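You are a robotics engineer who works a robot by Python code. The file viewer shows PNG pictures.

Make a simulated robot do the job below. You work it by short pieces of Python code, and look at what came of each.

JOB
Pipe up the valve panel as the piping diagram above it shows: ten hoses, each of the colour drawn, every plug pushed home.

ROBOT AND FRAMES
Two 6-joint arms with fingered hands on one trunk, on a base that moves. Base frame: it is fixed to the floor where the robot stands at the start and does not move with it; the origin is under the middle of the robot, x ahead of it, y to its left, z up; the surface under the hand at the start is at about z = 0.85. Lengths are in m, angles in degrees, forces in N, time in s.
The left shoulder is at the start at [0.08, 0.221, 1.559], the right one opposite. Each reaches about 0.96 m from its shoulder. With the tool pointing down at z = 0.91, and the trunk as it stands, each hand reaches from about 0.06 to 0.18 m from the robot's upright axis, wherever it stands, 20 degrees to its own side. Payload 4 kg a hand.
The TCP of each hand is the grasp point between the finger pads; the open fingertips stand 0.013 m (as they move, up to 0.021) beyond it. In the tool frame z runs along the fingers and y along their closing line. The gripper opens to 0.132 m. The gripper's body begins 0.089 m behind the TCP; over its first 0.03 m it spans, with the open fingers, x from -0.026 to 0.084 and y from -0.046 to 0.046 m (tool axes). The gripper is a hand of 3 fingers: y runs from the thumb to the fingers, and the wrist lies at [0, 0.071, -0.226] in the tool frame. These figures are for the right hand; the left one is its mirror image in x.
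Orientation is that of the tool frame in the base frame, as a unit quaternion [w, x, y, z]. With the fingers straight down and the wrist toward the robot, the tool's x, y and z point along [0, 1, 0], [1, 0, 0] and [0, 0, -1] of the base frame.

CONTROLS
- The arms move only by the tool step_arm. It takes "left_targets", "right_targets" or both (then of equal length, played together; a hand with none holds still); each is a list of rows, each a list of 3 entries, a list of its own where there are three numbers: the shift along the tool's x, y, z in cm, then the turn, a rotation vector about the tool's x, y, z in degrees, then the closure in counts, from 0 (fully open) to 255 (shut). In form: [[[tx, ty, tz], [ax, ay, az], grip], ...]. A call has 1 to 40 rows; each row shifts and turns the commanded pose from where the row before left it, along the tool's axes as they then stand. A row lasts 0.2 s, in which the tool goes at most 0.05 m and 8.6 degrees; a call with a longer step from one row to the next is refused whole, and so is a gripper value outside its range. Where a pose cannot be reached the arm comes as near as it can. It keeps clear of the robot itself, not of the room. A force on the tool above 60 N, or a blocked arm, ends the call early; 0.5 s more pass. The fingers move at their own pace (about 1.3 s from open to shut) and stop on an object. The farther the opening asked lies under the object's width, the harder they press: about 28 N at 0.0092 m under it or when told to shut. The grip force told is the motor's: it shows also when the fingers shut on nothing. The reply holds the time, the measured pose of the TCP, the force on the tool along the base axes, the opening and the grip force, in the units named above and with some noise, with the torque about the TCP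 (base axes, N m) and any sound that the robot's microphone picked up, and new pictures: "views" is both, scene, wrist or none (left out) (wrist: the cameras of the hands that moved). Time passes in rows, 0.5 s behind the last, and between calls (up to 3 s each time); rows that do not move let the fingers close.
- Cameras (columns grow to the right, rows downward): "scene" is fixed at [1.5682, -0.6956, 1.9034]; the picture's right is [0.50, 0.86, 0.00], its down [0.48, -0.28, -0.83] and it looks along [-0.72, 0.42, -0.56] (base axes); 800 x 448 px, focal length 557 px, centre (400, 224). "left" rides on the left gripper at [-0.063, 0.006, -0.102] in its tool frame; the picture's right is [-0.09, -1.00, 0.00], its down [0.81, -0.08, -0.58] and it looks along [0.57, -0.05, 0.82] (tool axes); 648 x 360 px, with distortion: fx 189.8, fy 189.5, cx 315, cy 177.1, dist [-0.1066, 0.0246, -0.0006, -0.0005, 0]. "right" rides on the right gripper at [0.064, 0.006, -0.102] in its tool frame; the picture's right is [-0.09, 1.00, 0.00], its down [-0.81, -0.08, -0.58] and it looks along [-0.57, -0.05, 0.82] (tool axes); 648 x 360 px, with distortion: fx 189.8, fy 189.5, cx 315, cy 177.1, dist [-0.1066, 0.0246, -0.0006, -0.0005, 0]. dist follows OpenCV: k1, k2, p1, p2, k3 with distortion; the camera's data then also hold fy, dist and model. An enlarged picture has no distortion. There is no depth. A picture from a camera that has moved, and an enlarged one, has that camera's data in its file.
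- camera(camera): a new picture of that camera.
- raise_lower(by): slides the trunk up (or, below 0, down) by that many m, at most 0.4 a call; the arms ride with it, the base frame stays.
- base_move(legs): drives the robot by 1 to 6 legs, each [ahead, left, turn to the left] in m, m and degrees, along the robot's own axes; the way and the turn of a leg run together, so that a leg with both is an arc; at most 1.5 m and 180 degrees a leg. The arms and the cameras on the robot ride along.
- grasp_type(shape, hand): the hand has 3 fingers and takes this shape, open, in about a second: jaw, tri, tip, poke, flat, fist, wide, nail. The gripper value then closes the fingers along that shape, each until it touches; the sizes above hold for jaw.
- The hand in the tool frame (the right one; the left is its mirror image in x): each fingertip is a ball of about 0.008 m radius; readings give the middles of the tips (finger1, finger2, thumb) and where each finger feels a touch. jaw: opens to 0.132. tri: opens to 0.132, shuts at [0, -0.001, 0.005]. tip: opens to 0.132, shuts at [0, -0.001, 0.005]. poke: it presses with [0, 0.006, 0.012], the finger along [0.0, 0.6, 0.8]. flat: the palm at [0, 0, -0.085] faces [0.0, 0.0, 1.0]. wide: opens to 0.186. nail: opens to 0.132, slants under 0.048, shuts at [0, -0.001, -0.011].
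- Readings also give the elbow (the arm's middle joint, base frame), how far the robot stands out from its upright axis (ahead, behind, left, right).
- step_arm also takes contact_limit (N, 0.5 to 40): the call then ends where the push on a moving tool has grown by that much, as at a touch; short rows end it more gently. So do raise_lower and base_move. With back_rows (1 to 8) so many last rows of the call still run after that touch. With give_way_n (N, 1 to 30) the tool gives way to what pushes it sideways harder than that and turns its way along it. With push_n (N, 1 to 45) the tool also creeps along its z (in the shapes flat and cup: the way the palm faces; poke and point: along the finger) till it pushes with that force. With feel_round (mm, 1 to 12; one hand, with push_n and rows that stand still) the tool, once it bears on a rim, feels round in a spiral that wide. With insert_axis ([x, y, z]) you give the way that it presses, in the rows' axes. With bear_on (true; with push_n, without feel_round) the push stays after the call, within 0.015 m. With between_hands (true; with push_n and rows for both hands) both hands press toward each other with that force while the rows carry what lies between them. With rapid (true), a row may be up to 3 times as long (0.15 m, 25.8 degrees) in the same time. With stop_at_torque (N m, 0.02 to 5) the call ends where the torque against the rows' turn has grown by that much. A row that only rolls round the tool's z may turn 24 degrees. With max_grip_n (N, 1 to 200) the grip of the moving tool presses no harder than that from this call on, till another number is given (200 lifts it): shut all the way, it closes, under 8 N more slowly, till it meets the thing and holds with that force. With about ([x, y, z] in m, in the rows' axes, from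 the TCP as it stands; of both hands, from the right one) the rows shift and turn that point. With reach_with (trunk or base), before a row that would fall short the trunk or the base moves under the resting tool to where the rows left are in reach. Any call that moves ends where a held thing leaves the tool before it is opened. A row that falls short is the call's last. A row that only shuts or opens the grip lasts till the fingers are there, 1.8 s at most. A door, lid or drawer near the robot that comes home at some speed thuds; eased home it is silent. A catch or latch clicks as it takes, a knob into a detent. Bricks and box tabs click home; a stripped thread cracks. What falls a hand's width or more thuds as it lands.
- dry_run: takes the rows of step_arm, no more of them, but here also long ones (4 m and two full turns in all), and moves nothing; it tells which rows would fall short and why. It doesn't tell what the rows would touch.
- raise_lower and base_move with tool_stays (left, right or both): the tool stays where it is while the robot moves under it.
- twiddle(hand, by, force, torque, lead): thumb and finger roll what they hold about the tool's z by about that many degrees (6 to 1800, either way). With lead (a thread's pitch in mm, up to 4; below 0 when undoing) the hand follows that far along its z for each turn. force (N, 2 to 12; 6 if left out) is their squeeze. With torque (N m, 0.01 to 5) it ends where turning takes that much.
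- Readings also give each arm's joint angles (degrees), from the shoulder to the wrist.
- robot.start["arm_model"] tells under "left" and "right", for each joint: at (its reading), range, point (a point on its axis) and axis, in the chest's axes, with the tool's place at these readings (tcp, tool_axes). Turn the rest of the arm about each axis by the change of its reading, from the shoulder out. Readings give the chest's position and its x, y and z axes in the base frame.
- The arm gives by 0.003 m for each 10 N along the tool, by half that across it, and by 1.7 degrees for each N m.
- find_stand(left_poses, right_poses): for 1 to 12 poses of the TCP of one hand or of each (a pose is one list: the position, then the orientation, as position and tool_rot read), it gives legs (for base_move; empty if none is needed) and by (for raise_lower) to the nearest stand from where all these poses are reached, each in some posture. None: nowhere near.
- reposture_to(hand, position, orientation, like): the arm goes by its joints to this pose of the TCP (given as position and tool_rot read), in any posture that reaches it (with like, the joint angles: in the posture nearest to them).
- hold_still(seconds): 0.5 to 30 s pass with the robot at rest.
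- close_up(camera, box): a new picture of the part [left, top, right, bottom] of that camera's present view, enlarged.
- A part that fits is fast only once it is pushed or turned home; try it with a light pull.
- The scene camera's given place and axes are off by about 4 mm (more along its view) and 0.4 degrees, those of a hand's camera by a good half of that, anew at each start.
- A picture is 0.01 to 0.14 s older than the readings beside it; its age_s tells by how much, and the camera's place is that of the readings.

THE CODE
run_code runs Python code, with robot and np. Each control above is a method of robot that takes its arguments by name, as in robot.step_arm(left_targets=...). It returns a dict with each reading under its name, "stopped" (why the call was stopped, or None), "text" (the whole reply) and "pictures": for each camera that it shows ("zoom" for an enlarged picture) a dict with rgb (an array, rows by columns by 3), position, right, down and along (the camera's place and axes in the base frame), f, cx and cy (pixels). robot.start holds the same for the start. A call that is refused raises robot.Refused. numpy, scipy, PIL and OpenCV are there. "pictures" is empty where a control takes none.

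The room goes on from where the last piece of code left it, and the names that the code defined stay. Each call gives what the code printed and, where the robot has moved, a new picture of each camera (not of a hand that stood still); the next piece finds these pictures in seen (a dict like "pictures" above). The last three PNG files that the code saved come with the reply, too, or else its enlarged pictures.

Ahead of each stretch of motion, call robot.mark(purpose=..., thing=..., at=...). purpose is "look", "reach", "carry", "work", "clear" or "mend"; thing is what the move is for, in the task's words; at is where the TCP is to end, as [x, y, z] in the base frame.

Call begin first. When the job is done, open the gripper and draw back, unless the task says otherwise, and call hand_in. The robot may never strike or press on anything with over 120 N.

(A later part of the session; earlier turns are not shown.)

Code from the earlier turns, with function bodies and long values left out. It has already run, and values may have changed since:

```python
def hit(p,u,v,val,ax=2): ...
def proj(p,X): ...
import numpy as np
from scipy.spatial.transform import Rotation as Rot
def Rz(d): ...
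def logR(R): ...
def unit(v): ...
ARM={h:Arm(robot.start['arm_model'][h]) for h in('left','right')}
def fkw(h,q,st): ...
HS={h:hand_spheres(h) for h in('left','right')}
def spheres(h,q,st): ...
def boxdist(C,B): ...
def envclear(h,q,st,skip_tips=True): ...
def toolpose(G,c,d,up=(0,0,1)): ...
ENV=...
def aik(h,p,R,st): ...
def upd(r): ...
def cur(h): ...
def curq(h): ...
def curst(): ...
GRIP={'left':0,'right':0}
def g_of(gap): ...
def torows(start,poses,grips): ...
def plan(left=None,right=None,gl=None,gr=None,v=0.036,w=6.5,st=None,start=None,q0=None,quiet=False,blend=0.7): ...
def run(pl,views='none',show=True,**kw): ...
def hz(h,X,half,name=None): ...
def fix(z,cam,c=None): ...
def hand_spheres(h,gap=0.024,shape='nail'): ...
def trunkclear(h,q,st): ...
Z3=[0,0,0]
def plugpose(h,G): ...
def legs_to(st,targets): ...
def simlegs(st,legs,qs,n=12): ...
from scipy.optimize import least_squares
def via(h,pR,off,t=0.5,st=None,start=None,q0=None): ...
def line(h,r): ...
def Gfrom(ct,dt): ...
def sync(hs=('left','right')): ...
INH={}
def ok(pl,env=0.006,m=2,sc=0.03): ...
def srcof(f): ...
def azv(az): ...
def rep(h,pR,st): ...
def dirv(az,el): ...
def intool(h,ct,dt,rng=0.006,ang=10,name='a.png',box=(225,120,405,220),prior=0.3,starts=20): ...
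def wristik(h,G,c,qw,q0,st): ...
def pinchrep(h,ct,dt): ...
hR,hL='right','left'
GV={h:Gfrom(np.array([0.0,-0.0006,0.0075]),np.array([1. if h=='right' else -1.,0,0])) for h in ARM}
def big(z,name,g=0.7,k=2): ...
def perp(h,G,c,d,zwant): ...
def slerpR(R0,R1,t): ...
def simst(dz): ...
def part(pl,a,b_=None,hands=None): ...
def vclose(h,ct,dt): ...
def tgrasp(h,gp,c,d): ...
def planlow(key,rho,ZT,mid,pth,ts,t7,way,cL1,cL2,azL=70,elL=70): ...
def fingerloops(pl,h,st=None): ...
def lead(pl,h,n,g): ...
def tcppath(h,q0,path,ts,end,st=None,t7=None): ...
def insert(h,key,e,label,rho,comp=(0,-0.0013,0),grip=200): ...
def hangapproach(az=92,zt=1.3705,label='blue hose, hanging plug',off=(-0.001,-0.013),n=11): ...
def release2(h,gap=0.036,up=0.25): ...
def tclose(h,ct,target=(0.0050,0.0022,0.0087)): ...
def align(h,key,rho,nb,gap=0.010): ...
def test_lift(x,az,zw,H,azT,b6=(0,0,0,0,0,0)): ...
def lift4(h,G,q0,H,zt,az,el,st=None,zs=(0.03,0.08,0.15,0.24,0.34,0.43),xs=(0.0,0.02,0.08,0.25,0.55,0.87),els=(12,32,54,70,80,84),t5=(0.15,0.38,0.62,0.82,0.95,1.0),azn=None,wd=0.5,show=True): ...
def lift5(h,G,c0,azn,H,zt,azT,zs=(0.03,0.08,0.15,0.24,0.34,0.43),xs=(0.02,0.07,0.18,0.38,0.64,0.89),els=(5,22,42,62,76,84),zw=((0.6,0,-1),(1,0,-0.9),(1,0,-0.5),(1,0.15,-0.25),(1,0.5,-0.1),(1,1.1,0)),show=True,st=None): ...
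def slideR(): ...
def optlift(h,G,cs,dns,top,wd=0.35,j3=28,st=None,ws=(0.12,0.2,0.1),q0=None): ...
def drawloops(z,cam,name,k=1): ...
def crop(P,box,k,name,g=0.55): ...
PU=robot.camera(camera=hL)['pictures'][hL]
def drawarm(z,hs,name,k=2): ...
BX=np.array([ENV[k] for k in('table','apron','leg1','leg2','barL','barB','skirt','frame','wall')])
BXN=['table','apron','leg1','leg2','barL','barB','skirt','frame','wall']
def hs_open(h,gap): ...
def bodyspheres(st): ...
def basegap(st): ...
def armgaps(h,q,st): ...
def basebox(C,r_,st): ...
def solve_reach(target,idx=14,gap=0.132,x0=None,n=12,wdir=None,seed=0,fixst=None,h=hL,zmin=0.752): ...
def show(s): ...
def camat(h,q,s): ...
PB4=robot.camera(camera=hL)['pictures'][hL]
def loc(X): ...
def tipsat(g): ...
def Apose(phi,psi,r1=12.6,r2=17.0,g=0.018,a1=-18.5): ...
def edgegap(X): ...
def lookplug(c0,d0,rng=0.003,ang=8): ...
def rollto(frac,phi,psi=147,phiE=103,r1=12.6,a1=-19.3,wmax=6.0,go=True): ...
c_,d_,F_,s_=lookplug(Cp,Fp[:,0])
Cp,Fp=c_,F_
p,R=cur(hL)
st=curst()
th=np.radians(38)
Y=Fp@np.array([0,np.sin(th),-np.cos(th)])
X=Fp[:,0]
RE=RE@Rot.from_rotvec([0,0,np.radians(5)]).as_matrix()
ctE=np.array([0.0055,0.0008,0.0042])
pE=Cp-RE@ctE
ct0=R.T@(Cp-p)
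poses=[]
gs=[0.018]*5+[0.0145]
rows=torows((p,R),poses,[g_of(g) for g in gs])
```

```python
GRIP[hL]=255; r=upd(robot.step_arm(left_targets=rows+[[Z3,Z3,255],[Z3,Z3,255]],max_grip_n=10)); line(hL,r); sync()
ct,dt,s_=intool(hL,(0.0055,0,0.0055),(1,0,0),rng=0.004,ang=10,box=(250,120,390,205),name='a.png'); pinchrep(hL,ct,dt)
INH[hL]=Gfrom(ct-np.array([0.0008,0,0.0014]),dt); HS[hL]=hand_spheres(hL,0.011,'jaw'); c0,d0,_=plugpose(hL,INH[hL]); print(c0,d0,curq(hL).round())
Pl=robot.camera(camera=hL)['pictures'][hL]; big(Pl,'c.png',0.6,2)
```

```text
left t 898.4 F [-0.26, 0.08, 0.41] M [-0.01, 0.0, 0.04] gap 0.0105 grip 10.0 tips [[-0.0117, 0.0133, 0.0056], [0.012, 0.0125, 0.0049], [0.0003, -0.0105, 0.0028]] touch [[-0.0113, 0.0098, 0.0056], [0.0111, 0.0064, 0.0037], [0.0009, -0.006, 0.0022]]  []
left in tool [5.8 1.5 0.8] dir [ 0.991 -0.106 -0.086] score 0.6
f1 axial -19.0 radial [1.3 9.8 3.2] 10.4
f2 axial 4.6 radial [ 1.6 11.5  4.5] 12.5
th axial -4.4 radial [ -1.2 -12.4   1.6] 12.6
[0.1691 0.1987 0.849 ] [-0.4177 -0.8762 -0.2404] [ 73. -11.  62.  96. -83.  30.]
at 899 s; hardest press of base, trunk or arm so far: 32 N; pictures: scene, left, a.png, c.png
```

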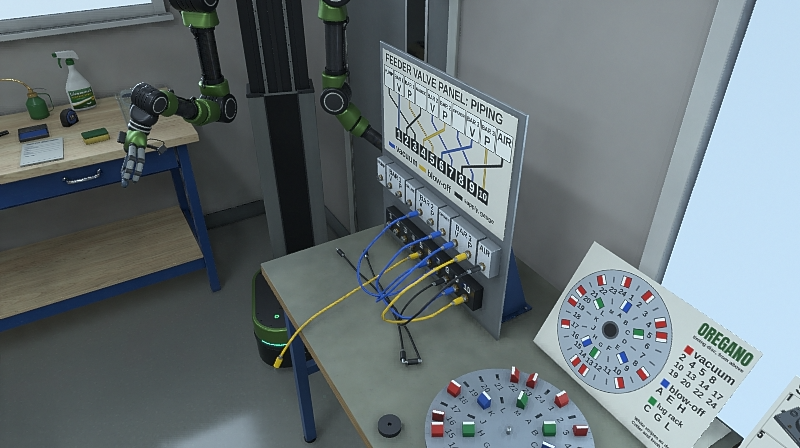

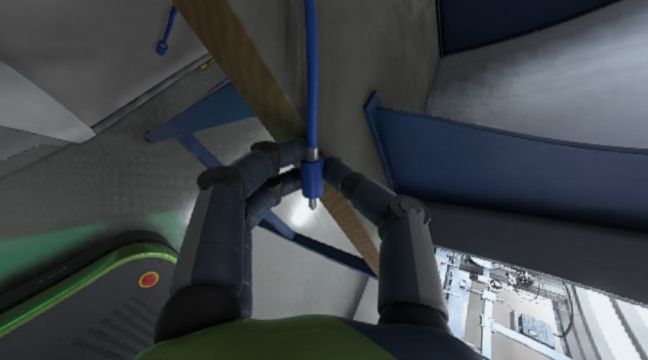

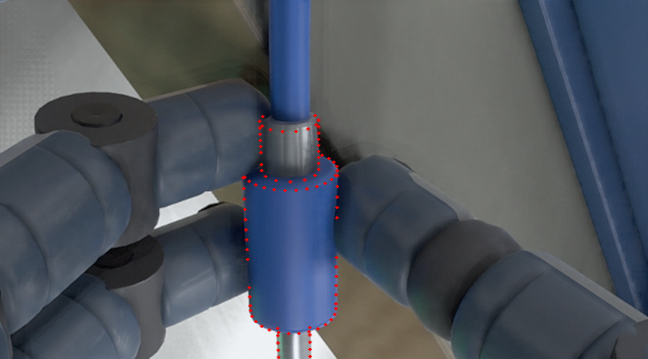

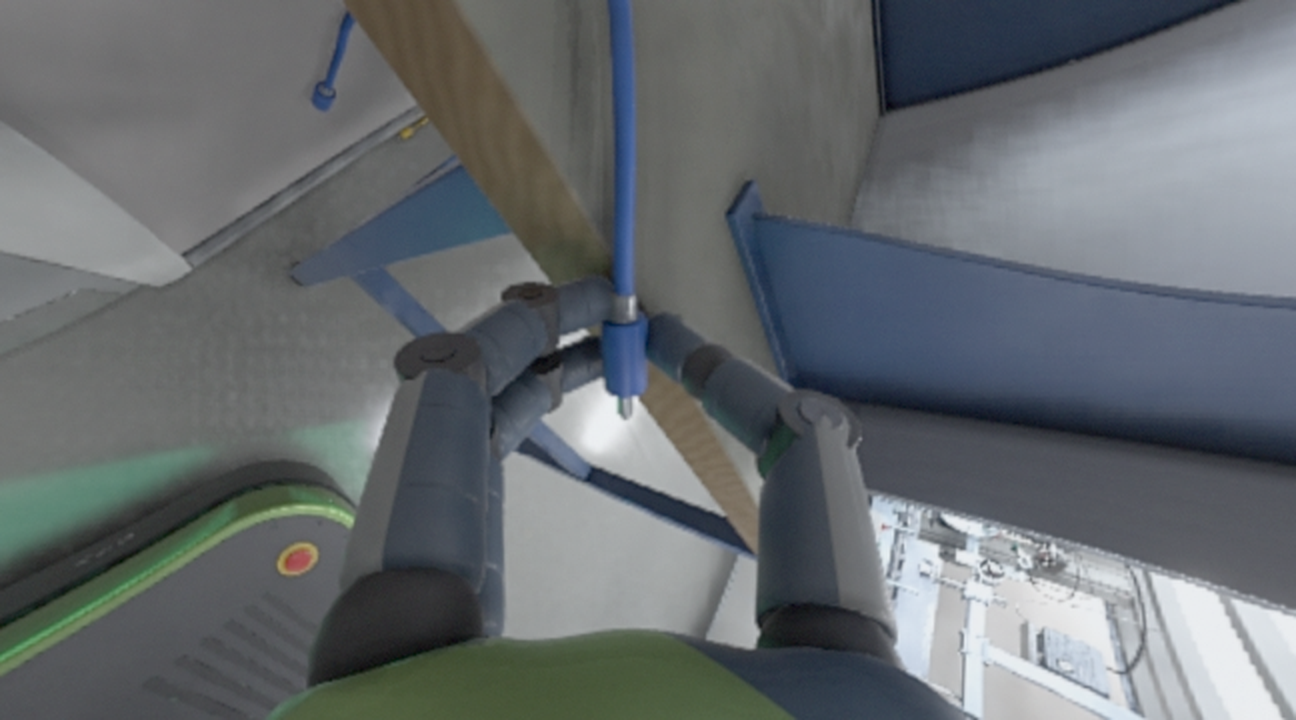

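```python
def optpath(h,G,cs,dns,wds,q1=None,q0=None,st=None,j3=26,ws=(0.12,0.2,0.1),env=0.025,tr=0.005,Q0=None,show=True):
    """plug on the points cs, its direction near dns, the joints smooth and the arm clear"""
    st=st or curst(); q0=curq(h) if q0 is None else q0; n=len(cs)
    p_,R_=fkw(h,q0,st)[:2]; c0=p_-(R_@G[0].T)@G[1]; P_=np.vstack([c0,cs]); ds=np.linalg.norm(np.diff(P_,axis=0),axis=1)+0.03; t=np.cumsum(ds)/ds.sum()
    if Q0 is None:
        Q0=[];q=q0
        for c,t_ in zip(cs,t): q,_=wristik(h,G,np.array(c),(q0+(q1-q0)*t_)[3:],q,st); Q0.append(q)
    EB=np.array(list(ENV.values()),float); envs=np.broadcast_to(env,n)
    def one(q,c,dn,wd,e):
        p_,R_=fkw(h,q,st)[:2]; F=R_@G[0].T; m=ARM[h].margin(q); C,r_=spheres(h,q,st); g=(boxdist(C,EB).min(1)-r_)[[4,11,17,20,21,23,25,26,28,29,31,33,34,36,37,40]]
        return np.r_[(p_-F@G[1]-c)*1e3,(F[:,0]-dn)*57*wd,np.minimum(m-9,0)*3,min(q[2]-j3,0)*3,np.minimum(g-e,0)*2e3,min(trunkclear(h,q,st)-tr,0)*1e3]
    def f(v):
        V=v.reshape(n,6); D=np.diff(np.vstack([q0,V]),axis=0)/np.sqrt(ds/ds.mean())[:,None]
        return np.concatenate([one(*a) for a in zip(V,np.array(cs),dns,wds,envs)]+[(D*np.r_[0.15,0.15,0.08,ws]*2).ravel()])
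    s=least_squares(f,np.array(Q0).ravel(),max_nfev=40); V=s.x.reshape(n,6); W=[]
    for q,c,dn in zip(V,cs,dns):
        pR=fkw(h,q,st)[:2]; F=pR[1]@G[0].T; W.append((*pR,'l'))
        if show: print((pR[0]-F@G[1]).round(3),'d',F[:,0].round(2),'off',int(np.degrees(np.arccos(np.clip(F[:,0]@dn,-1,1)))),'z',pR[1][:,2].round(1),q.round().astype(int).tolist(),'env %.3f %s tr %.3f'%(envclear(h,q,st)[0],envclear(h,q,st)[2],trunkclear(h,q,st)))
    print('cost',round(s.cost)); return W,V
st=curst(); G=INH[hL]
for x in(0.65,0.67,0.69): print(x,[rep(hL,perp(hL,G,(x,-0.265,1.41),(0,0,1),azv(a)),st) for a in(-15,-30)])
cs=[(0.145,0.205,0.895),(0.11,0.17,0.965),(0.085,0.05,1.04),(0.09,-0.10,1.15),(0.12,-0.21,1.29),(0.20,-0.262,1.40),(0.42,-0.268,1.42),(0.66,-0.265,1.41)]
dns=[dirv(245,e) for e in(10,32,50,65,78,88,90,90)]
W1,V1=optpath(hL,G,cs,dns,[0.4,0.3,0.2,0.2,0.2,0.3,0.4,0.5],q1=np.array([-16,52,49,-80,-46,-14.]))
```

```text
0.65 ['[-14, 60, 40, -84, -57, -20] m38/J2 env 0.073 panel tr 0.35', '[-10, 53, 53, -69, -40, -34] m51/J2 env 0.045 panel tr 0.34']
0.67 ['[-13, 67, 26, -88, -56, -11] m23/J2 env 0.071 panel tr 0.37', '[-9, 58, 45, -74, -38, -28] m42/J2 env 0.040 panel tr 0.35']
0.69 ['none', '[-8, 64, 32, -82, -36, -18] m30/J2 env 0.036 panel tr 0.37']
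[0.145 0.205 0.895] d [-0.41 -0.91  0.08] off 5 z [ 0.7 -0.3 -0.6] [79, -13, 74, 95, -88, 57] env 0.026 frame tr 0.015
[0.111 0.17  0.963] d [-0.47 -0.81  0.36] off 12 z [ 0.6 -0.5 -0.6] [82, -19, 91, 91, -95, 86] env 0.024 wall tr -0.004
[0.085 0.05  1.04 ] d [-0.9   0.31 -0.32] off 100 z [ 0.5  0.2 -0.9] [6, -32, 137, 20, -88, 74] env 0.082 panel tr 0.003
[ 0.092 -0.101  1.149] d [0.53 0.55 0.64] off 74 z [ 0.8 -0.6 -0.3] [-41, -41, 139, -44, -71, -1] env 0.025 wall tr 0.090
[ 0.121 -0.21   1.29 ] d [0.07 0.16 0.98] off 22 z [ 0.7 -0.7 -0. ] [-48, -26, 138, -73, -62, -26] env 0.098 wall tr 0.079
[ 0.2   -0.262  1.4  ] d [-0.14  0.14  0.98] off 12 z [ 0.7 -0.7  0.1] [-40, -4, 134, -74, -58, -42] env 0.192 panel tr 0.050
[ 0.42  -0.268  1.42 ] d [-0.14  0.04  0.99] off 8 z [ 0.9 -0.5  0.1] [-23, 22, 105, -70, -54, -45] env 0.146 panel tr 0.178
[ 0.659 -0.265  1.41 ] d [ 0.05 -0.01  1.  ] off 2 z [ 0.9 -0.5 -0.1] [-10, 56, 49, -69, -44, -35] env 0.047 panel tr 0.346
cost 1420
at 899 s; hardest press of base, trunk or arm so far: 32 N; pictures: none, as the robot has not moved
```

```python
qw=[(95,-88,57),(92,-90,85),(90,-88,115),(92,-70,140),(95,-45,150),(100,-25,150),(105,10,148),(111,44,145)]; Q0=[]; q=curq(hL)
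for c,w in zip(cs,qw): q,_=wristik(hL,G,np.array(c),np.array(w,float),q,st); Q0.append(q)
W1,V1=optpath(hL,G,cs,dns,[0.4,0.3,0.2,0.2,0.2,0.3,0.4,0.5],Q0=Q0)
```

```text
[0.145 0.205 0.895] d [-0.38 -0.92  0.12] off 4 z [ 0.8 -0.3 -0.6] [80, -13, 72, 98, -88, 57] env 0.025 frame tr 0.018
[0.111 0.17  0.965] d [-0.42 -0.74  0.53] off 3 z [ 0.7 -0.6 -0.4] [86, -17, 83, 100, -95, 91] env 0.025 wall tr 0.004
[0.086 0.05  1.04 ] d [-0.46 -0.2   0.86] off 25 z [ 0.  -0.9 -0.3] [61, -15, 93, 94, -101, 131] env 0.027 frame tr 0.004
[ 0.09  -0.099  1.15 ] d [-0.39  0.07  0.92] off 28 z [-0.3 -0.9 -0.2] [27, -16, 107, 101, -83, 152] env 0.013 panel tr 0.001
[ 0.12 -0.21  1.29] d [-0.4  0.2  0.9] off 29 z [-0.2 -1.   0. ] [4, -12, 120, 102, -51, 162] env 0.025 panel tr 0.028
[ 0.2   -0.262  1.4  ] d [-0.44  0.34  0.83] off 34 z [-0.1 -1.   0.2] [-5, 1, 117, 106, -31, 163] env 0.044 panel tr 0.088
[ 0.42  -0.268  1.42 ] d [-0.36  0.26  0.89] off 26 z [ 0.3 -0.9  0.3] [-5, 21, 95, 106, -4, 162] env 0.058 panel tr 0.195
[ 0.659 -0.265  1.41 ] d [-0.1   0.02  0.99] off 6 z [ 0.8 -0.6  0. ] [-6, 53, 50, 104, 24, 155] env 0.024 panel tr 0.343
cost 717
at 899 s; hardest press of base, trunk or arm so far: 32 N; pictures: none, as the robot has not moved
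```

```python
ENV['loops']=[0.465,0.76,-0.215,0.0,0.88,1.09]
P2=(-0.22,-0.42,5.0,1.55); print(basegap(P2))
cs1=[(0.145,0.205,0.895),(0.10,0.175,0.975)]; Wa,Va=optpath(hL,G,cs1,[dirv(245,10),dirv(245,35)],[0.4,0.3],Q0=Q0[:2])
qa=Va[-1]; legsA=legs_to(st,[P2[:3]]); simlegs(st,legsA,{hL:qa,hR:curq(hR)}); p_,R_=fkw(hL,qa,P2)[:2]; print('after drive',p_)
cs2=[(0.09,-0.06,1.12),(0.115,-0.17,1.28),(0.21,-0.25,1.385),(0.42,-0.265,1.405),(0.615,-0.265,1.39),(0.60,-0.265,1.33),(0.53,-0.265,1.22),(0.42,-0.265,1.10),(0.31,-0.265,0.98),(0.235,-0.265,0.895),(0.205,-0.265,0.861)]
dns=[dirv(220,50),dirv(200,60)]+[dirv(180,e) for e in(62,62,60,55,45,35,22,10,0)]
qw=[(95,-92,120),(97,-75,140),(98,-55,148),(98,-35,148),(98,-20,145),(95,-22,140),(88,-35,130),(78,-50,120),(62,-68,112),(45,-82,105),(35,-88,100)]; Q0b=[]; q=qa
for c,w in zip(cs2,qw): q,_=wristik(hL,G,np.array(c),np.array(w,float),q,P2); Q0b.append(q)
W2,V2=optpath(hL,G,cs2,dns,[0.1,0.15,0.2,0.25,0.25,0.25,0.25,0.3,0.4,0.6,1.5],q0=qa,st=P2,Q0=Q0b,env=[0.04]*9+[0.03,0.02])
```

```text
[0.1538 0.4484 0.509 ]
[0.145 0.205 0.895] d [-0.35 -0.93  0.13] off 5 z [ 0.8 -0.3 -0.5] [81, -13, 69, 102, -89, 55] env 0.026 frame tr 0.018
[0.101 0.175 0.975] d [-0.31 -0.81  0.5 ] off 6 z [ 0.9 -0.4 -0.3] [92, -22, 79, 113, -95, 81] env 0.052 frame tr 0.009
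cost 55
end [-0.22  -0.42   5.004] {'left': (0.071, 0, 0, 26, 'frame'), 'right': (0.418, 0, 1, 26, 'table'), 'base': (0.151, 0, 11, 'leg1')}
after drive [ 0.0556 -0.0082  0.9756]
[ 0.09 -0.06  1.12] d [-0.51 -0.52  0.68] off 7 z [ 0.7 -0.7 -0.1] [73, -15, 96, 114, -100, 126] env 0.110 panel tr 0.004
[ 0.116 -0.17   1.28 ] d [-0.64 -0.17  0.75] off 11 z [ 0.3 -0.9 -0.1] [49, -15, 121, 116, -89, 156] env 0.090 panel tr 0.005
[ 0.21  -0.25   1.385] d [-0.72 -0.03  0.7 ] off 17 z [ 0.1 -1.  -0. ] [23, 0, 124, 112, -70, 163] env 0.040 panel tr 0.093
[ 0.42  -0.265  1.405] d [-0.6   0.02  0.8 ] off 8 z [ 0.2 -1.   0.1] [11, 24, 93, 107, -55, 161] env 0.052 panel tr 0.231
[ 0.614 -0.265  1.39 ] d [-0.46 -0.18  0.87] off 10 z [ 0.4 -0.9 -0.1] [5, 48, 55, 103, -43, 148] env 0.072 panel tr 0.339
[ 0.599 -0.265  1.33 ] d [-0.44 -0.24  0.86] off 15 z [ 0.4 -0.9 -0.2] [6, 45, 53, 102, -46, 143] env 0.068 panel tr 0.329
[ 0.53  -0.265  1.22 ] d [-0.54 -0.37  0.75] off 23 z [ 0.3 -0.9 -0.4] [8, 37, 57, 97, -60, 131] env 0.055 panel tr 0.294
[ 0.42  -0.265  1.1  ] d [-0.77 -0.42  0.47] off 25 z [ 0.1 -0.7 -0.7] [9, 26, 67, 82, -80, 115] env 0.037 loops tr 0.241
[ 0.31  -0.265  0.98 ] d [-0.94 -0.24  0.26] off 15 z [-0.1 -0.4 -0.9] [5, 16, 74, 63, -93, 97] env 0.060 loops tr 0.177
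[ 0.235 -0.265  0.895] d [-0.99 -0.06  0.12] off 4 z [-0.  -0.2 -1. ] [0, 5, 78, 50, -92, 82] env 0.041 table tr 0.113
[ 0.205 -0.265  0.861] d [-1.    0.    0.02] off 1 z [ 0.1 -0.1 -1. ] [-1, -1, 80, 47, -87, 73] env 0.008 table tr 0.079
cost 499
at 899 s; hardest press of base, trunk or arm so far: 32 N; pictures: none, as the robot has not moved
```

```python
Wa,Va=optpath(hL,G,[(0.145,0.21,0.895),(0.115,0.205,0.95),(0.095,0.185,1.0)],[dirv(245,10),dirv(243,28),dirv(240,40)],[0.4,0.3,0.3],Q0=[Q0[0],Va[1],Va[1]])
pl=plan(left=Wa,gl=255,v=0.016,w=6,blend=1.2); ok(pl); t_=robot.dry_run(left_targets=pl['rows'][hL])['text']; assert t_.startswith('every row'),t_
robot.mark(purpose='carry',thing='blue hose from behind the panel to the table front',at=[0.205,-0.265,0.865])
r=run(pl,show=False); line(hL,r); sync()
c_,d_,s_=intool(hL,ct,dt,rng=0.003,ang=8,box=(250,120,390,205),name='a.png'); Pl=robot.camera(camera=hL)['pictures'][hL]; big(Pl,'c.png',0.6,2)
```

```text
[0.145 0.209 0.895] d [-0.31 -0.94  0.11] off 7 z [ 0.8 -0.2 -0.5] [81, -13, 67, 104, -89, 52] env 0.025 frame tr 0.018
[0.115 0.205 0.95 ] d [-0.27 -0.85  0.46] off 8 z [ 0.9 -0.3 -0.3] [90, -17, 70, 115, -94, 74] env 0.025 frame tr 0.010
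[0.095 0.185 1.   ] d [-0.35 -0.72  0.6 ] off 4 z [ 0.9 -0.4 -0.1] [93, -21, 75, 122, -97, 89] env 0.048 frame tr 0.011
cost 54
left 14 rows {'margin': (14.4, 13, 'J0'), 'env': (0.01, 0, 7, 'table'), 'trunk': 0.008, 'jump': 6} end [ 93. -21.  75. 122. -97.  88.]
arm-arm (0.204, 13)
left t 901.4 F [2.4, -3.5, 0.2] M [0.06, 0.01, 0.09] gap 0.0 grip 6.5 tips [[-0.0127, 0.0061, 0.0065], [0.012, 0.0057, 0.006], [-0.0003, -0.0064, 0.0038]] touch None stopped in row 13 (left hand): the held thing left the tool; the comma ['heard: thud, thud']
left in tool [5.6 2.8 3.1] dir [ 0.999  0.051 -0.006] score 0.35
at 902 s; hardest press of base, trunk or arm so far: 32 N; pictures: scene, left, a.png, c.png
```

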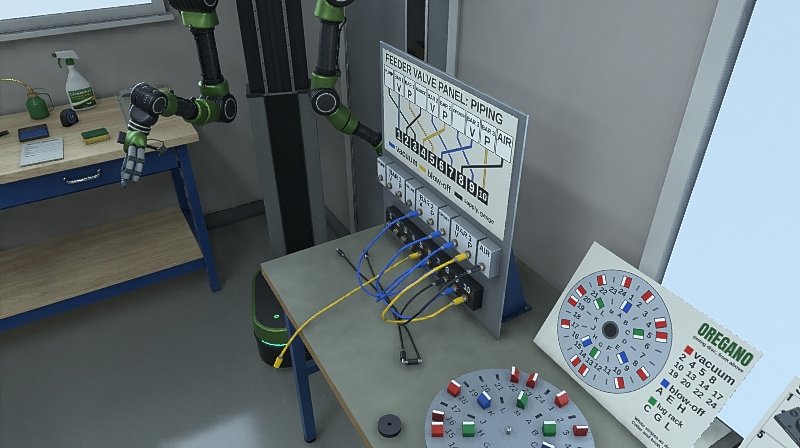

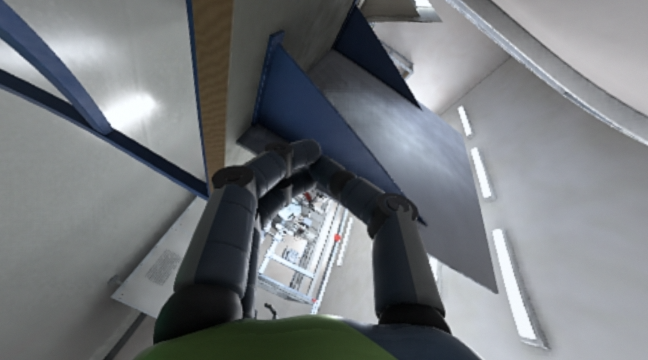

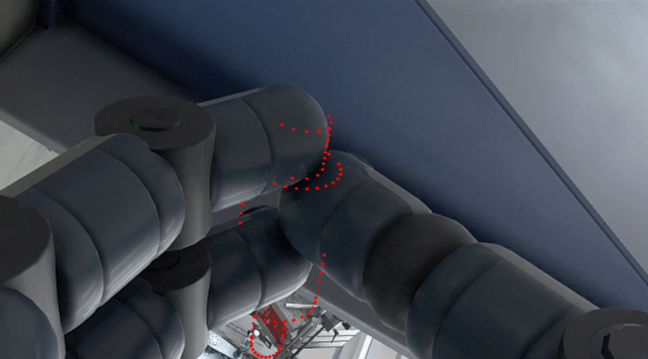

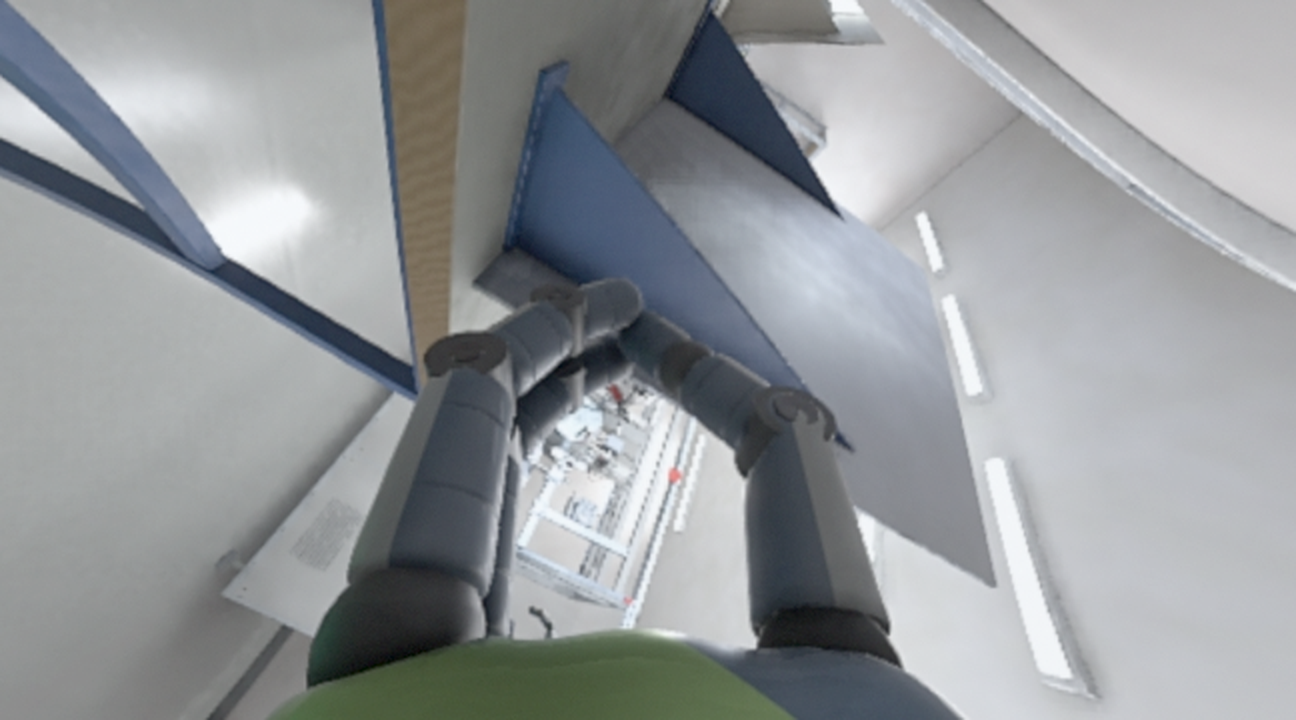

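```python
r=upd(robot.hold_still(seconds=0.5)); line(hL,r); st=curst(); print(rep(hL,cur(hL),st),cur(hL)[0]); print(r['text'][-200:])
z=robot.close_up(camera='scene',box=[180,170,420,400])['pictures']['zoom']; big(z,'b.png',0.5,1)
```

```text
left t 902.1 F [2.17, -1.3, 0.28] M [-0.03, -0.01, 0.02] gap 0.0 grip 9.5 tips [[-0.0116, 0.0035, 0.0042], [0.0117, 0.0036, 0.0043], [0.0005, -0.0031, 0.0017]] touch None  []
[90, -17, 70, 117, -96, 78] m16/J0 env 0.032 frame tr 0.01 [0.1124 0.2031 0.965 ]
0.3056, -0.0957, 1.5502]
chest axes: [[0.9521, -0.3057, -0.001], [0.3057, 0.9521, 0.0004], [0.0009, -0.0007, 1.0]]
hardest press of base, trunk or arm so far: 32 N
stops so far: 1, the hardest at 63 N
at 902 s; hardest press of base, trunk or arm so far: 32 N; pictures: scene, b.png
```

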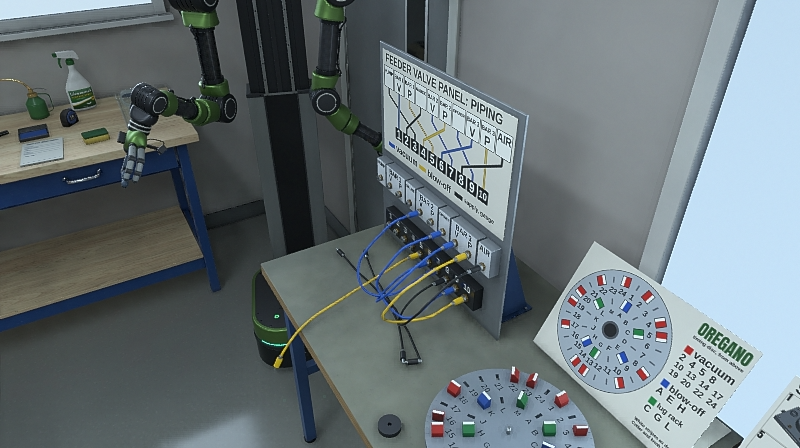

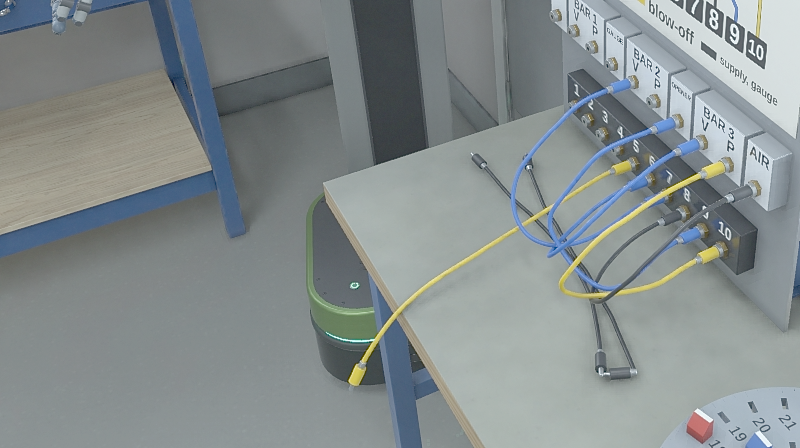

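```python
C,r_=spheres(hL,curq(hL),st); print([(i,C[i].round(3).tolist(),round(r_[i],3)) for i in range(len(C)) if C[i,1]+r_[i]>0.28])
z=robot.close_up(camera='scene',box=[290,0,450,180])['pictures']['zoom']; big(z,'b.png',0.5,1)
for n_,P_ in (('PB4',PB4),('PU',PU)): print(n_,proj(fix(P_,hL),np.array([[-0.05,0.33,1.05],[-0.05,0.33,0.9]])))
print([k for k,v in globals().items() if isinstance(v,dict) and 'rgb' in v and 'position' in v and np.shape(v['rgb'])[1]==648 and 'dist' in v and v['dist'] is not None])
```

```text
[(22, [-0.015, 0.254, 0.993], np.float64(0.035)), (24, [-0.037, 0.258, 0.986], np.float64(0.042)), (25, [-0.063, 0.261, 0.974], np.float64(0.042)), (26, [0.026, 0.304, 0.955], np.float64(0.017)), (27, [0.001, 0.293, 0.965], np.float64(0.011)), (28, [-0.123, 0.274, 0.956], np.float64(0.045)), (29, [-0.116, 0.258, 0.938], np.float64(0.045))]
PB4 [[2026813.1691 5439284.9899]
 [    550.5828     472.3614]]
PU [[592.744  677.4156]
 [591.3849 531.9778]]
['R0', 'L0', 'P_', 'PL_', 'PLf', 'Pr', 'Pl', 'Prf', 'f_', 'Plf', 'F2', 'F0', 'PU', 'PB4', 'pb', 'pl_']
at 902 s; hardest press of base, trunk or arm so far: 32 N; pictures: b.png
```

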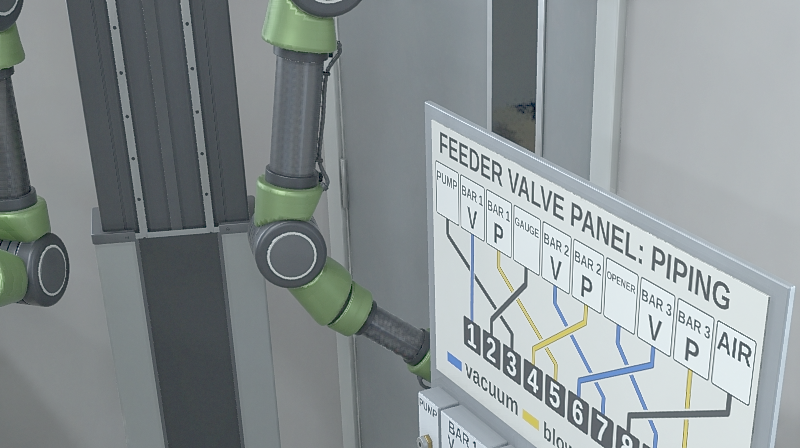

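```python
ims=[]
for k in['R0','L0','P_','PL_','PLf','Pr','Prf','Plf']:
    P=globals()[k]
    if not isinstance(P,dict): continue
    X=np.array([-0.08,0.32,1.0]); dpt=unit(X-P['position'])@np.array(P['along']); print(k,np.round(P['position'],2),round(dpt,2),proj(P,X).round() if dpt>0.3 else '')
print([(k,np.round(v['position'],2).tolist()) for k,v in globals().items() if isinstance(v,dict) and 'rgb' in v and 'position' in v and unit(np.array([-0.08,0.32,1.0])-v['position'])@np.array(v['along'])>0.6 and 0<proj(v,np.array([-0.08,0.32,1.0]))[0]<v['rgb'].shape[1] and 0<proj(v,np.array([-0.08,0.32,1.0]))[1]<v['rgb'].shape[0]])
```

```text
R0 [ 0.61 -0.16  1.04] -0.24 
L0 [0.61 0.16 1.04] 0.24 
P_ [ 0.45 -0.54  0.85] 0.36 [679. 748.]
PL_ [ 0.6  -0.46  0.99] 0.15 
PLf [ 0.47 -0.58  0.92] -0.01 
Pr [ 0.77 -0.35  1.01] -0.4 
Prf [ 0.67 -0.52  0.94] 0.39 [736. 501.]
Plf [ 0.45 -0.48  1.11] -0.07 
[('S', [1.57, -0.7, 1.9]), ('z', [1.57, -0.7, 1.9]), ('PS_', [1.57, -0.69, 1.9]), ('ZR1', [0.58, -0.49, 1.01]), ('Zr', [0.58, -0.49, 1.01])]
at 902 s; hardest press of base, trunk or arm so far: 32 N; pictures: none, as the robot has not moved
```

```python
HS[hL]=hand_spheres(hL,0.03,'jaw'); p,R=cur(hL)
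for qT in([30,-18,112,10,-108,-20],[20,-22,115,10,-108,-10],[10,-25,118,10,-108,0],[0,-25,118,10,-108,0]):
    qT=np.array(qT,float); p_,R_=fkw(hL,qT,st)[:2]; cam=camat(hL,qT,st); C,r_=spheres(hL,qT,st); print(p_.round(3),rep(hL,(p_,R_),st),'max x',round((C[:,0]+r_).max(),3),cam['position'].round(2),proj(cam,np.array([(0.2,0.33,0),(0.6,0.34,0),(-0.1,0.3,0)])).round().tolist())
```

```text
[0.135 0.084 0.945] [30, -18, 112, 10, -108, -20] m7/J4 env 0.035 panel tr -0.01 max x 0.167 [0.08 0.05 1.05] [[381.0, 172.0], [316.0, 160.0], [442.0, 180.0]]
[0.103 0.046 0.941] [20, -22, 115, 10, -108, -10] m7/J4 env 0.054 panel tr -0.01 max x 0.135 [0.06 0.01 1.05] [[367.0, 170.0], [304.0, 160.0], [425.0, 176.0]]
[0.075 0.017 0.944] [10, -25, 118, 10, -108, 0] m7/J4 env 0.081 panel tr -0.00 max x 0.108 [ 0.03 -0.02  1.05] [[359.0, 165.0], [298.0, 157.0], [416.0, 170.0]]
[ 0.059 -0.024  0.944] [0, -25, 118, 10, -108, 0] m7/J4 env 0.098 panel tr 0.02 max x 0.094 [ 0.01 -0.06  1.05] [[366.0, 176.0], [305.0, 177.0], [423.0, 172.0]]
at 902 s; hardest press of base, trunk or arm so far: 32 N; pictures: none, as the robot has not moved
```

```python
ENV['handle']=[-0.2,0.03,0.305,0.4,0.85,1.25]; ENV.pop('handle')
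qT=np.array([4,-24,117,10,-106,0.]); wT=fkw(hL,qT,st)[:2]
pl=plan(left=[(p+[0.012,-0.035,0.003],R,'l'),via(hL,wT,(0.035,0,0),0.55),(*wT,'j')],gl=g_of(0.03),v=0.035,w=8.3,blend=1.2); print([int(1e3*trunkclear(hL,q,st)) for q in pl['QQ'][hL]],[int(1e3*envclear(hL,q,st)[0]) for q in pl['QQ'][hL]],[round(float((lambda C,r_:(C[:,1]+r_).max())(*spheres(hL,q,st))),3) for q in pl['QQ'][hL]][:8])
t_=robot.dry_run(left_targets=pl['rows'][hL])['text']; print(t_[:200])
```

```text
left 27 rows {'margin': (9.0, 26, 'J4'), 'env': (0.027, 14, 26, 'panel'), 'trunk': -0.021, 'jump': 5} end [   4.  -24.  117.   10. -106.    0.]
arm-arm (0.207, 2)
[6, -3, -12, -16, -19, -20, -21, -20, -18, -15, -12, -8, -7, -6, -7, -8, -12, -14, -15, -14, -12, -8, -4, 0, 6, 11, 12] [39, 59, 76, 86, 73, 59, 49, 44, 44, 47, 51, 51, 49, 36, 27, 27, 35, 45, 49, 53, 58, 65, 70, 73, 78, 82, 84] [0.31, 0.293, 0.286, 0.287, 0.289, 0.289, 0.288, 0.285]
every row is in reach
left fingertips at the last pose, as now bent (base frame): [[0.083, -0.024, 0.945], [0.088, -0.002, 0.94], [0.079, -0.012, 0.941]]
at 902 s; hardest press of base, trunk or arm so far: 32 N; pictures: scene
```

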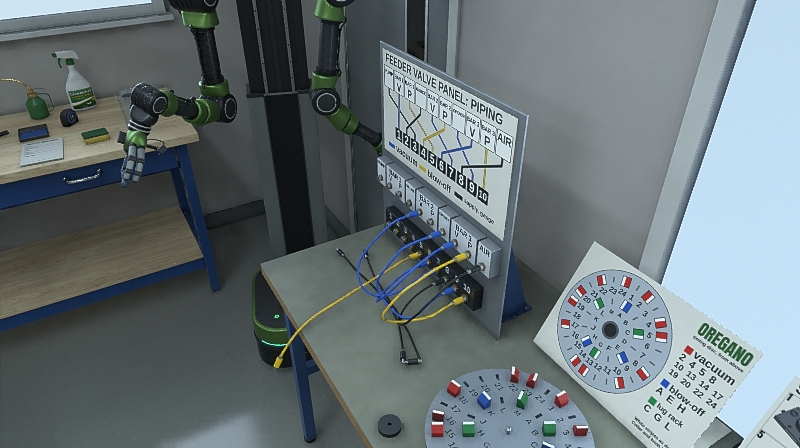

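```python
pl=plan(left=[(p+[0.012,-0.035,0.003],R,'l'),via(hL,wT,(0.025,0,0),0.55),(*wT,'j')],gl=g_of(0.03),v=0.04,w=8.3,blend=1.2); ok(pl)
assert robot.dry_run(left_targets=pl['rows'][hL])['text'].startswith('every row')
robot.mark(purpose='mend',thing='blue hose that fell to the floor: find it',at=wT[0].tolist())
r=run(pl,show=False); line(hL,r); sync()
PFl=robot.camera(camera=hL)['pictures'][hL]; big(PFl,'c.png',0.55,2)
ZFl=hz(hL,np.array([0.25,0.28,0.0]),60); big(ZFl,'a.png',0.55,2)
```

```text
left 27 rows {'margin': (9.0, 26, 'J4'), 'env': (0.035, 14, 26, 'panel'), 'trunk': -0.024, 'jump': 5} end [   4.  -24.  117.   10. -106.    0.]
arm-arm (0.207, 2)
left t 908.1 F [-0.6, 0.9, 0.0] M [-0.01, -0.03, -0.01] gap 0.0284 grip 0.1 tips [[-0.0117, 0.0233, 0.0051], [0.0116, 0.023, 0.0049], [-0.0009, -0.023, 0.0036]] touch None  []
at 908 s; hardest press of base, trunk or arm so far: 32 N; pictures: scene, left, c.png, a.png
```

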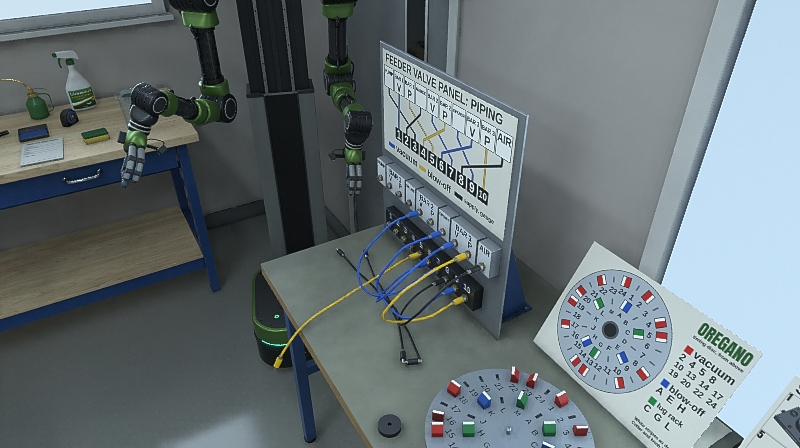

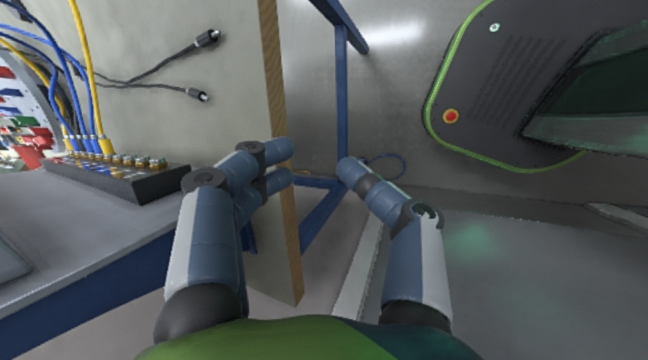

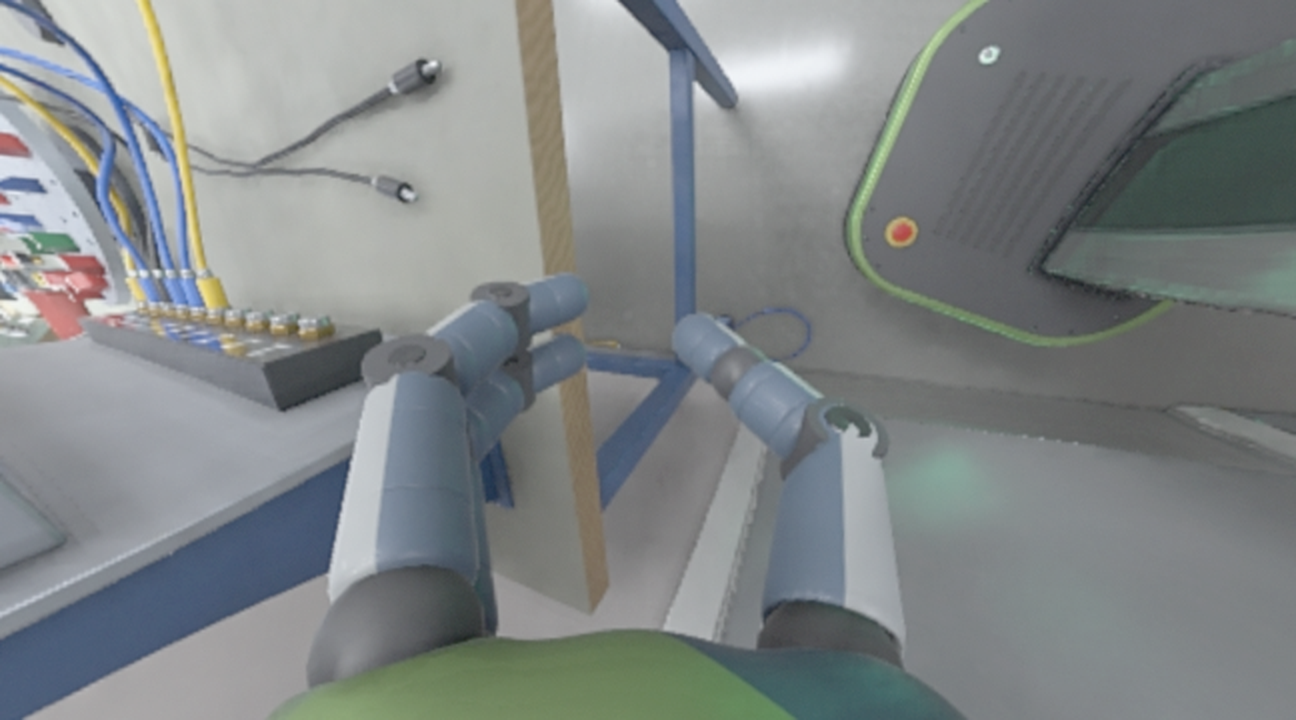

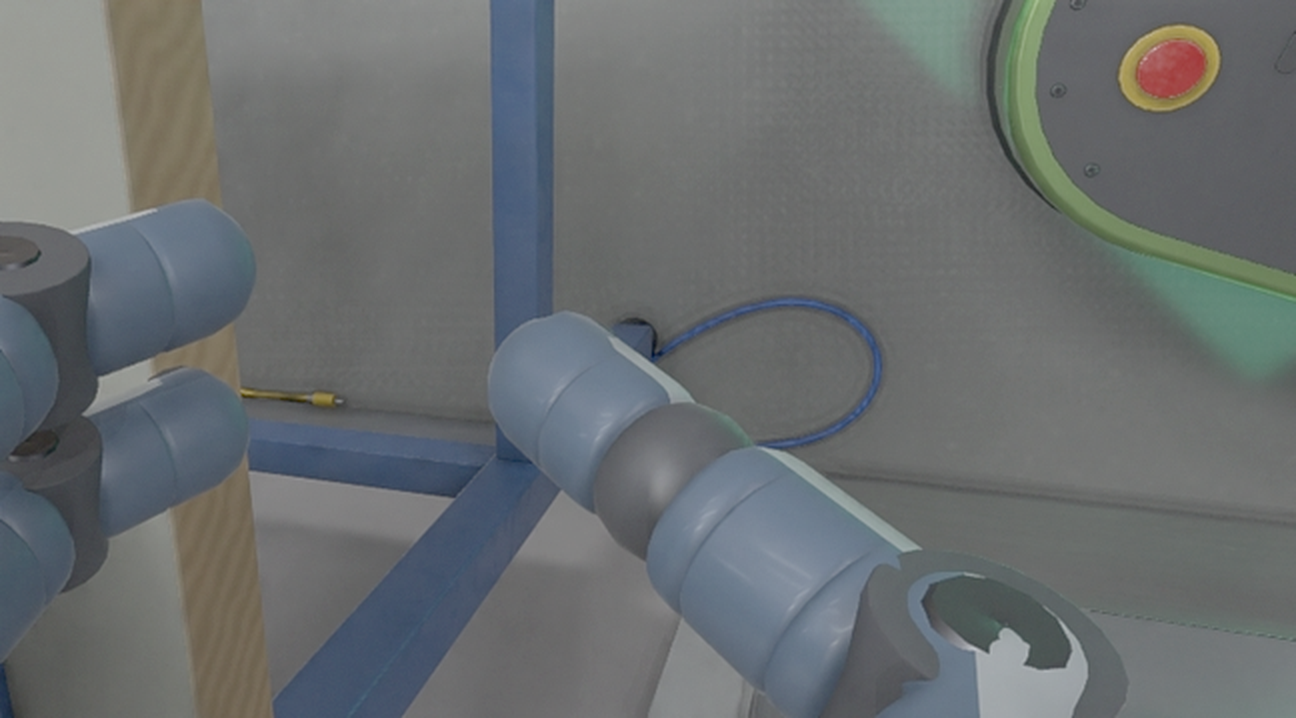

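```python
zf=fix(ZFl,hL); B4=np.array([hit(zf,u/2,v/2,0.003,2) for u,v in((660,353),(720,318),(790,301),(850,317),(879,365),(860,412),(810,440),(760,446))]); print(B4[:,:2].round(3).tolist())
print('y3',hit(zf,324/2,400/2,0.0075,2).round(3),'foot',hit(zf,637/2,335/2,0.005,2).round(3))
pf=fix(PFl,hL); st=curst(); tob=lambda X:(Rz(st[2]).T@(np.array(X)-[st[0],st[1],0]))[:2].round(3).tolist()
print('base top',[tob(hit(pf,u/2,v/2,0.257,2)) for u,v in((975,2),(925,50),(880,150),(851,225),(865,275),(900,298),(1000,335),(1060,345),(1130,325))])
print('estop',tob(hit(pf,901/2,232/2,0.28,2)),'column',[tob(hit(pf,u/2,v/2,0.257,2)) for u,v in((1035,272),(1190,68))])
def baseoutline(s):
    t=np.linspace(0,2*np.pi,72); P_=np.c_[np.sign(np.cos(t))*0.17+0.11*np.cos(t),np.sign(np.sin(t))*0.135+0.11*np.sin(t),0*t]; return (P_@Rz(s[2]).T)[:,:2]+s[:2]
def gapto(s,P_):
    u=np.abs((P_-[s[0],s[1],0])@Rz(s[2]))[:,:2]-[0.17,0.135]; return float((np.linalg.norm(np.maximum(u,0),axis=1)-0.11).min())
for s in((-0.076,-0.051,-23.5),(-0.085,-0.08,-26),(-0.11,-0.1,-38)): print(s,round(gapto(s,B4),3))
```

```text
[[0.205, 0.257], [0.149, 0.218], [0.087, 0.198], [0.034, 0.211], [0.005, 0.255], [0.017, 0.303], [0.058, 0.336], [0.103, 0.347]]
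y3 [0.592 0.341 0.008] foot [0.228 0.24  0.005]
base top [[0.203, -0.19], [0.238, -0.128], [0.241, 0.02], [0.236, 0.148], [0.178, 0.222], [0.105, 0.24], [-0.072, 0.243], [-0.158, 0.226], [-0.213, 0.167]]
estop [0.159, 0.135] column [[-0.061, 0.131], [-0.051, -0.13]]
(-0.076, -0.051, -23.5) 0.039
(-0.085, -0.08, -26) 0.068
(-0.11, -0.1, -38) 0.088
at 908 s; hardest press of base, trunk or arm so far: 32 N; pictures: none, as the robot has not moved
```

```python
def basegap(st):
    x,y,h=st[:3]; o=[gapto(st,np.array([[0.237,-0.322,0]]))-0.03+0.02,gapto(st,np.array([[0.235,0.246,0]]))-0.03+0.02]
    a=np.radians(h); o.append(0.35-(y+0.17*abs(np.sin(a))+0.135*abs(np.cos(a))+0.11)); return np.array(o)
def basebox(C,r_,st):
    u=(C-np.array([st[0],st[1],0]))@Rz(st[2]); return boxdist(u,np.array([[-0.29,0.26,-0.25,0.25,0,0.29]]))[:,0]-r_
def gapsU(h,q,st,tip=14):
    C,r_,D=armgaps(h,q,st); D=D.copy(); D[:20,6]+=0.017; D[:20,8]+=0.005
    if tip is not None: D[tip,6]=1
    fl=C[:,2]-r_+np.r_[np.full(20,0.02),np.zeros(len(C)-20)]
    return C,np.r_[D.min(0),fl.min(),basebox(C,r_,st).min()]
GN=BXN+['floor','base']
KT=[np.array(t) for t in((0.592,0.3445,0.0225),(0.613,0.3445,0.0085),(0.55,0.235,0.0085))]
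HO=hs_open(hL,0.132); HP=hand_spheres(hL,0.021,'jaw')
def jointfit(v0,cP=(0.537,0.208,0.0075),azP=225):
    gpP=toolpose(GV[hL],cP,azv(azP))
    def ev(v):
        s=tuple(v[:4]); Qs=v[4:22].reshape(3,6); HS[hL]=HO; eq=[];g=[];Rs=[]
        for q,t in zip(Qs,KT):
            C,g_=gapsU(hL,q,s); eq.append(C[14]-t); g.append(g_); Rs.append(fkw(hL,q,s)[1])
        Cb,rb=bodyspheres(s); gb=np.r_[(boxdist(Cb,BX).min(1)-rb).min()+0.003,basegap(s),gapto(s,B4)]
        return s,Qs,np.concatenate(eq),g,gb,Rs
    def f(v):
        s,Qs,eq,g,gb,Rs=ev(v); G_=np.concatenate(g+[gb])
        return np.r_[eq*3e3,np.minimum(G_-0.022,0)*1e3,np.concatenate([np.minimum(ARM[hL].margin(q)-10,0) for q in Qs]),np.minimum(Qs[:,2]-19,0)*2,np.minimum(s[3]-0.75,0)*1e4,logR(Rs[0]@Rs[1].T)*30,logR(Rs[2]@Rs[1].T)*4,logR(Rs[2]@gpP[1].T)*3,(Rs[1][2,2]+1)*6]
    r_=least_squares(f,v0,x_scale=np.r_[.01,.01,2,.01,np.tile([2,2,2,5,5,5],3)],max_nfev=60); s,Qs,eq,g,gb,Rs=ev(r_.x)
    print('cost %.1f'%r_.cost,'st',np.round(s,3).tolist(),'body/base',(gb*1e3).round())
    for q,g_,R_ in zip(Qs,g,Rs): print('  ',q.round().tolist(),'z',R_[:,2].round(2),'y',R_[:,1].round(2),[(n_,int(x*1e3)) for n_,x in zip(GN,g_) if x<0.026])
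    HS[hL]=HP; a=aik(hL,*gpP,s); print('   pinch',a[0].round().tolist() if a else None,[(n_,int(x*1e3)) for n_,x in zip(GN,gapsU(hL,a[0],s,None)[1]) if x<0.026] if a else ''); return r_.x
sols=[jointfit(np.r_[s0_,np.tile(q_,3)]) for s0_,q_ in(((-0.076,-0.051,-23.5,0.755),(31,34,22,-50,-46,-140)),((-0.08,-0.08,-25,0.76),(36,34,20,-30,-45,-100)),((-0.075,-0.10,-23.4,0.788),(42,31,20,-40,-37,17)),((-0.08,-0.08,-25,0.77),(36,32,20,-45,-50,-40)))]
```

```text
cost 18.8 st [-0.077, -0.054, -24.196, 0.75] body/base [ 22. 107. 146. 101.  42.]
   [31.0, 32.0, 24.0, -56.0, -55.0, -115.0] z [-0.36  0.29 -0.89] y [-0.67 -0.75  0.03] [('barL', 21), ('skirt', 21), ('wall', 25)]
   [33.0, 34.0, 19.0, -57.0, -45.0, -113.0] z [-0.29  0.24 -0.93] y [-0.71 -0.7   0.04] [('barB', 22), ('skirt', 20), ('wall', 25), ('floor', 20)]
   [29.0, 36.0, 24.0, -25.0, -71.0, -101.0] z [-0.35 -0.27 -0.9 ] y [-0.13 -0.93  0.33] [('floor', 20)]
   pinch [29.0, 32.0, 26.0, -29.0, -87.0, -40.0] [('barL', 24), ('floor', 21)]
cost 38.1 st [-0.082, -0.064, -26.729, 0.769] body/base [ 21. 111. 164. 107.  52.]
   [37.0, 30.0, 26.0, -54.0, -56.0, -52.0] z [ 0.24  0.09 -0.97] y [ 0.18 -0.98 -0.04] [('barL', 21), ('skirt', 17), ('wall', 25), ('floor', 24)]
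   [39.0, 33.0, 19.0, -56.0, -46.0, -48.0] z [ 0.33  0.01 -0.94] y [ 0.13 -0.99  0.03] [('barB', 23), ('skirt', 16), ('wall', 25), ('floor', 20)]
   [29.0, 32.0, 25.0, -35.0, -71.0, -52.0] z [ 0.09 -0.07 -0.99] y [ 0.38 -0.92  0.1 ] [('floor', 20)]
   pinch None 
cost 10.7 st [-0.096, -0.039, -30.805, 0.75] body/base [ 22. 141. 159.  76.  35.]
   [39.0, 32.0, 26.0, -45.0, -66.0, -4.0] z [ 0.53  0.35 -0.77] y [ 0.78 -0.57  0.28] [('barL', 21), ('skirt', 22), ('wall', 25)]
   [40.0, 35.0, 19.0, -46.0, -56.0, -2.0] z [ 0.61  0.29 -0.74] y [ 0.72 -0.6   0.36] [('barB', 21), ('skirt', 21), ('wall', 25), ('floor', 20)]
   [30.0, 32.0, 27.0, -33.0, -79.0, -14.0] z [ 0.33  0.21 -0.92] y [ 0.79 -0.6   0.15] [('barL', 21), ('floor', 20)]
   pinch [36.0, 33.0, 25.0, -30.0, -86.0, -41.0] [('barL', 25), ('floor', 21)]
cost 10.6 st [-0.041, -0.084, -12.847, 0.75] body/base [ 22.  38. 129. 155.  58.]
   [20.0, 32.0, 25.0, -46.0, -66.0, -4.0] z [ 0.53  0.36 -0.77] y [ 0.77 -0.58  0.26] [('barL', 21), ('skirt', 22), ('wall', 25)]
   [22.0, 34.0, 19.0, -47.0, -56.0, -2.0] z [ 0.61  0.29 -0.74] y [ 0.71 -0.62  0.34] [('barB', 21), ('skirt', 21), ('wall', 25), ('floor', 20)]
   [10.0, 32.0, 26.0, -35.0, -79.0, -13.0] z [ 0.34  0.23 -0.91] y [ 0.78 -0.61  0.14] [('barL', 21), ('floor', 20)]
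   pinch [18.0, 32.0, 26.0, -30.0, -87.0, -41.0] [('barL', 24), ('floor', 21)]
at 908 s; hardest press of base, trunk or arm so far: 32 N; pictures: none, as the robot has not moved
```

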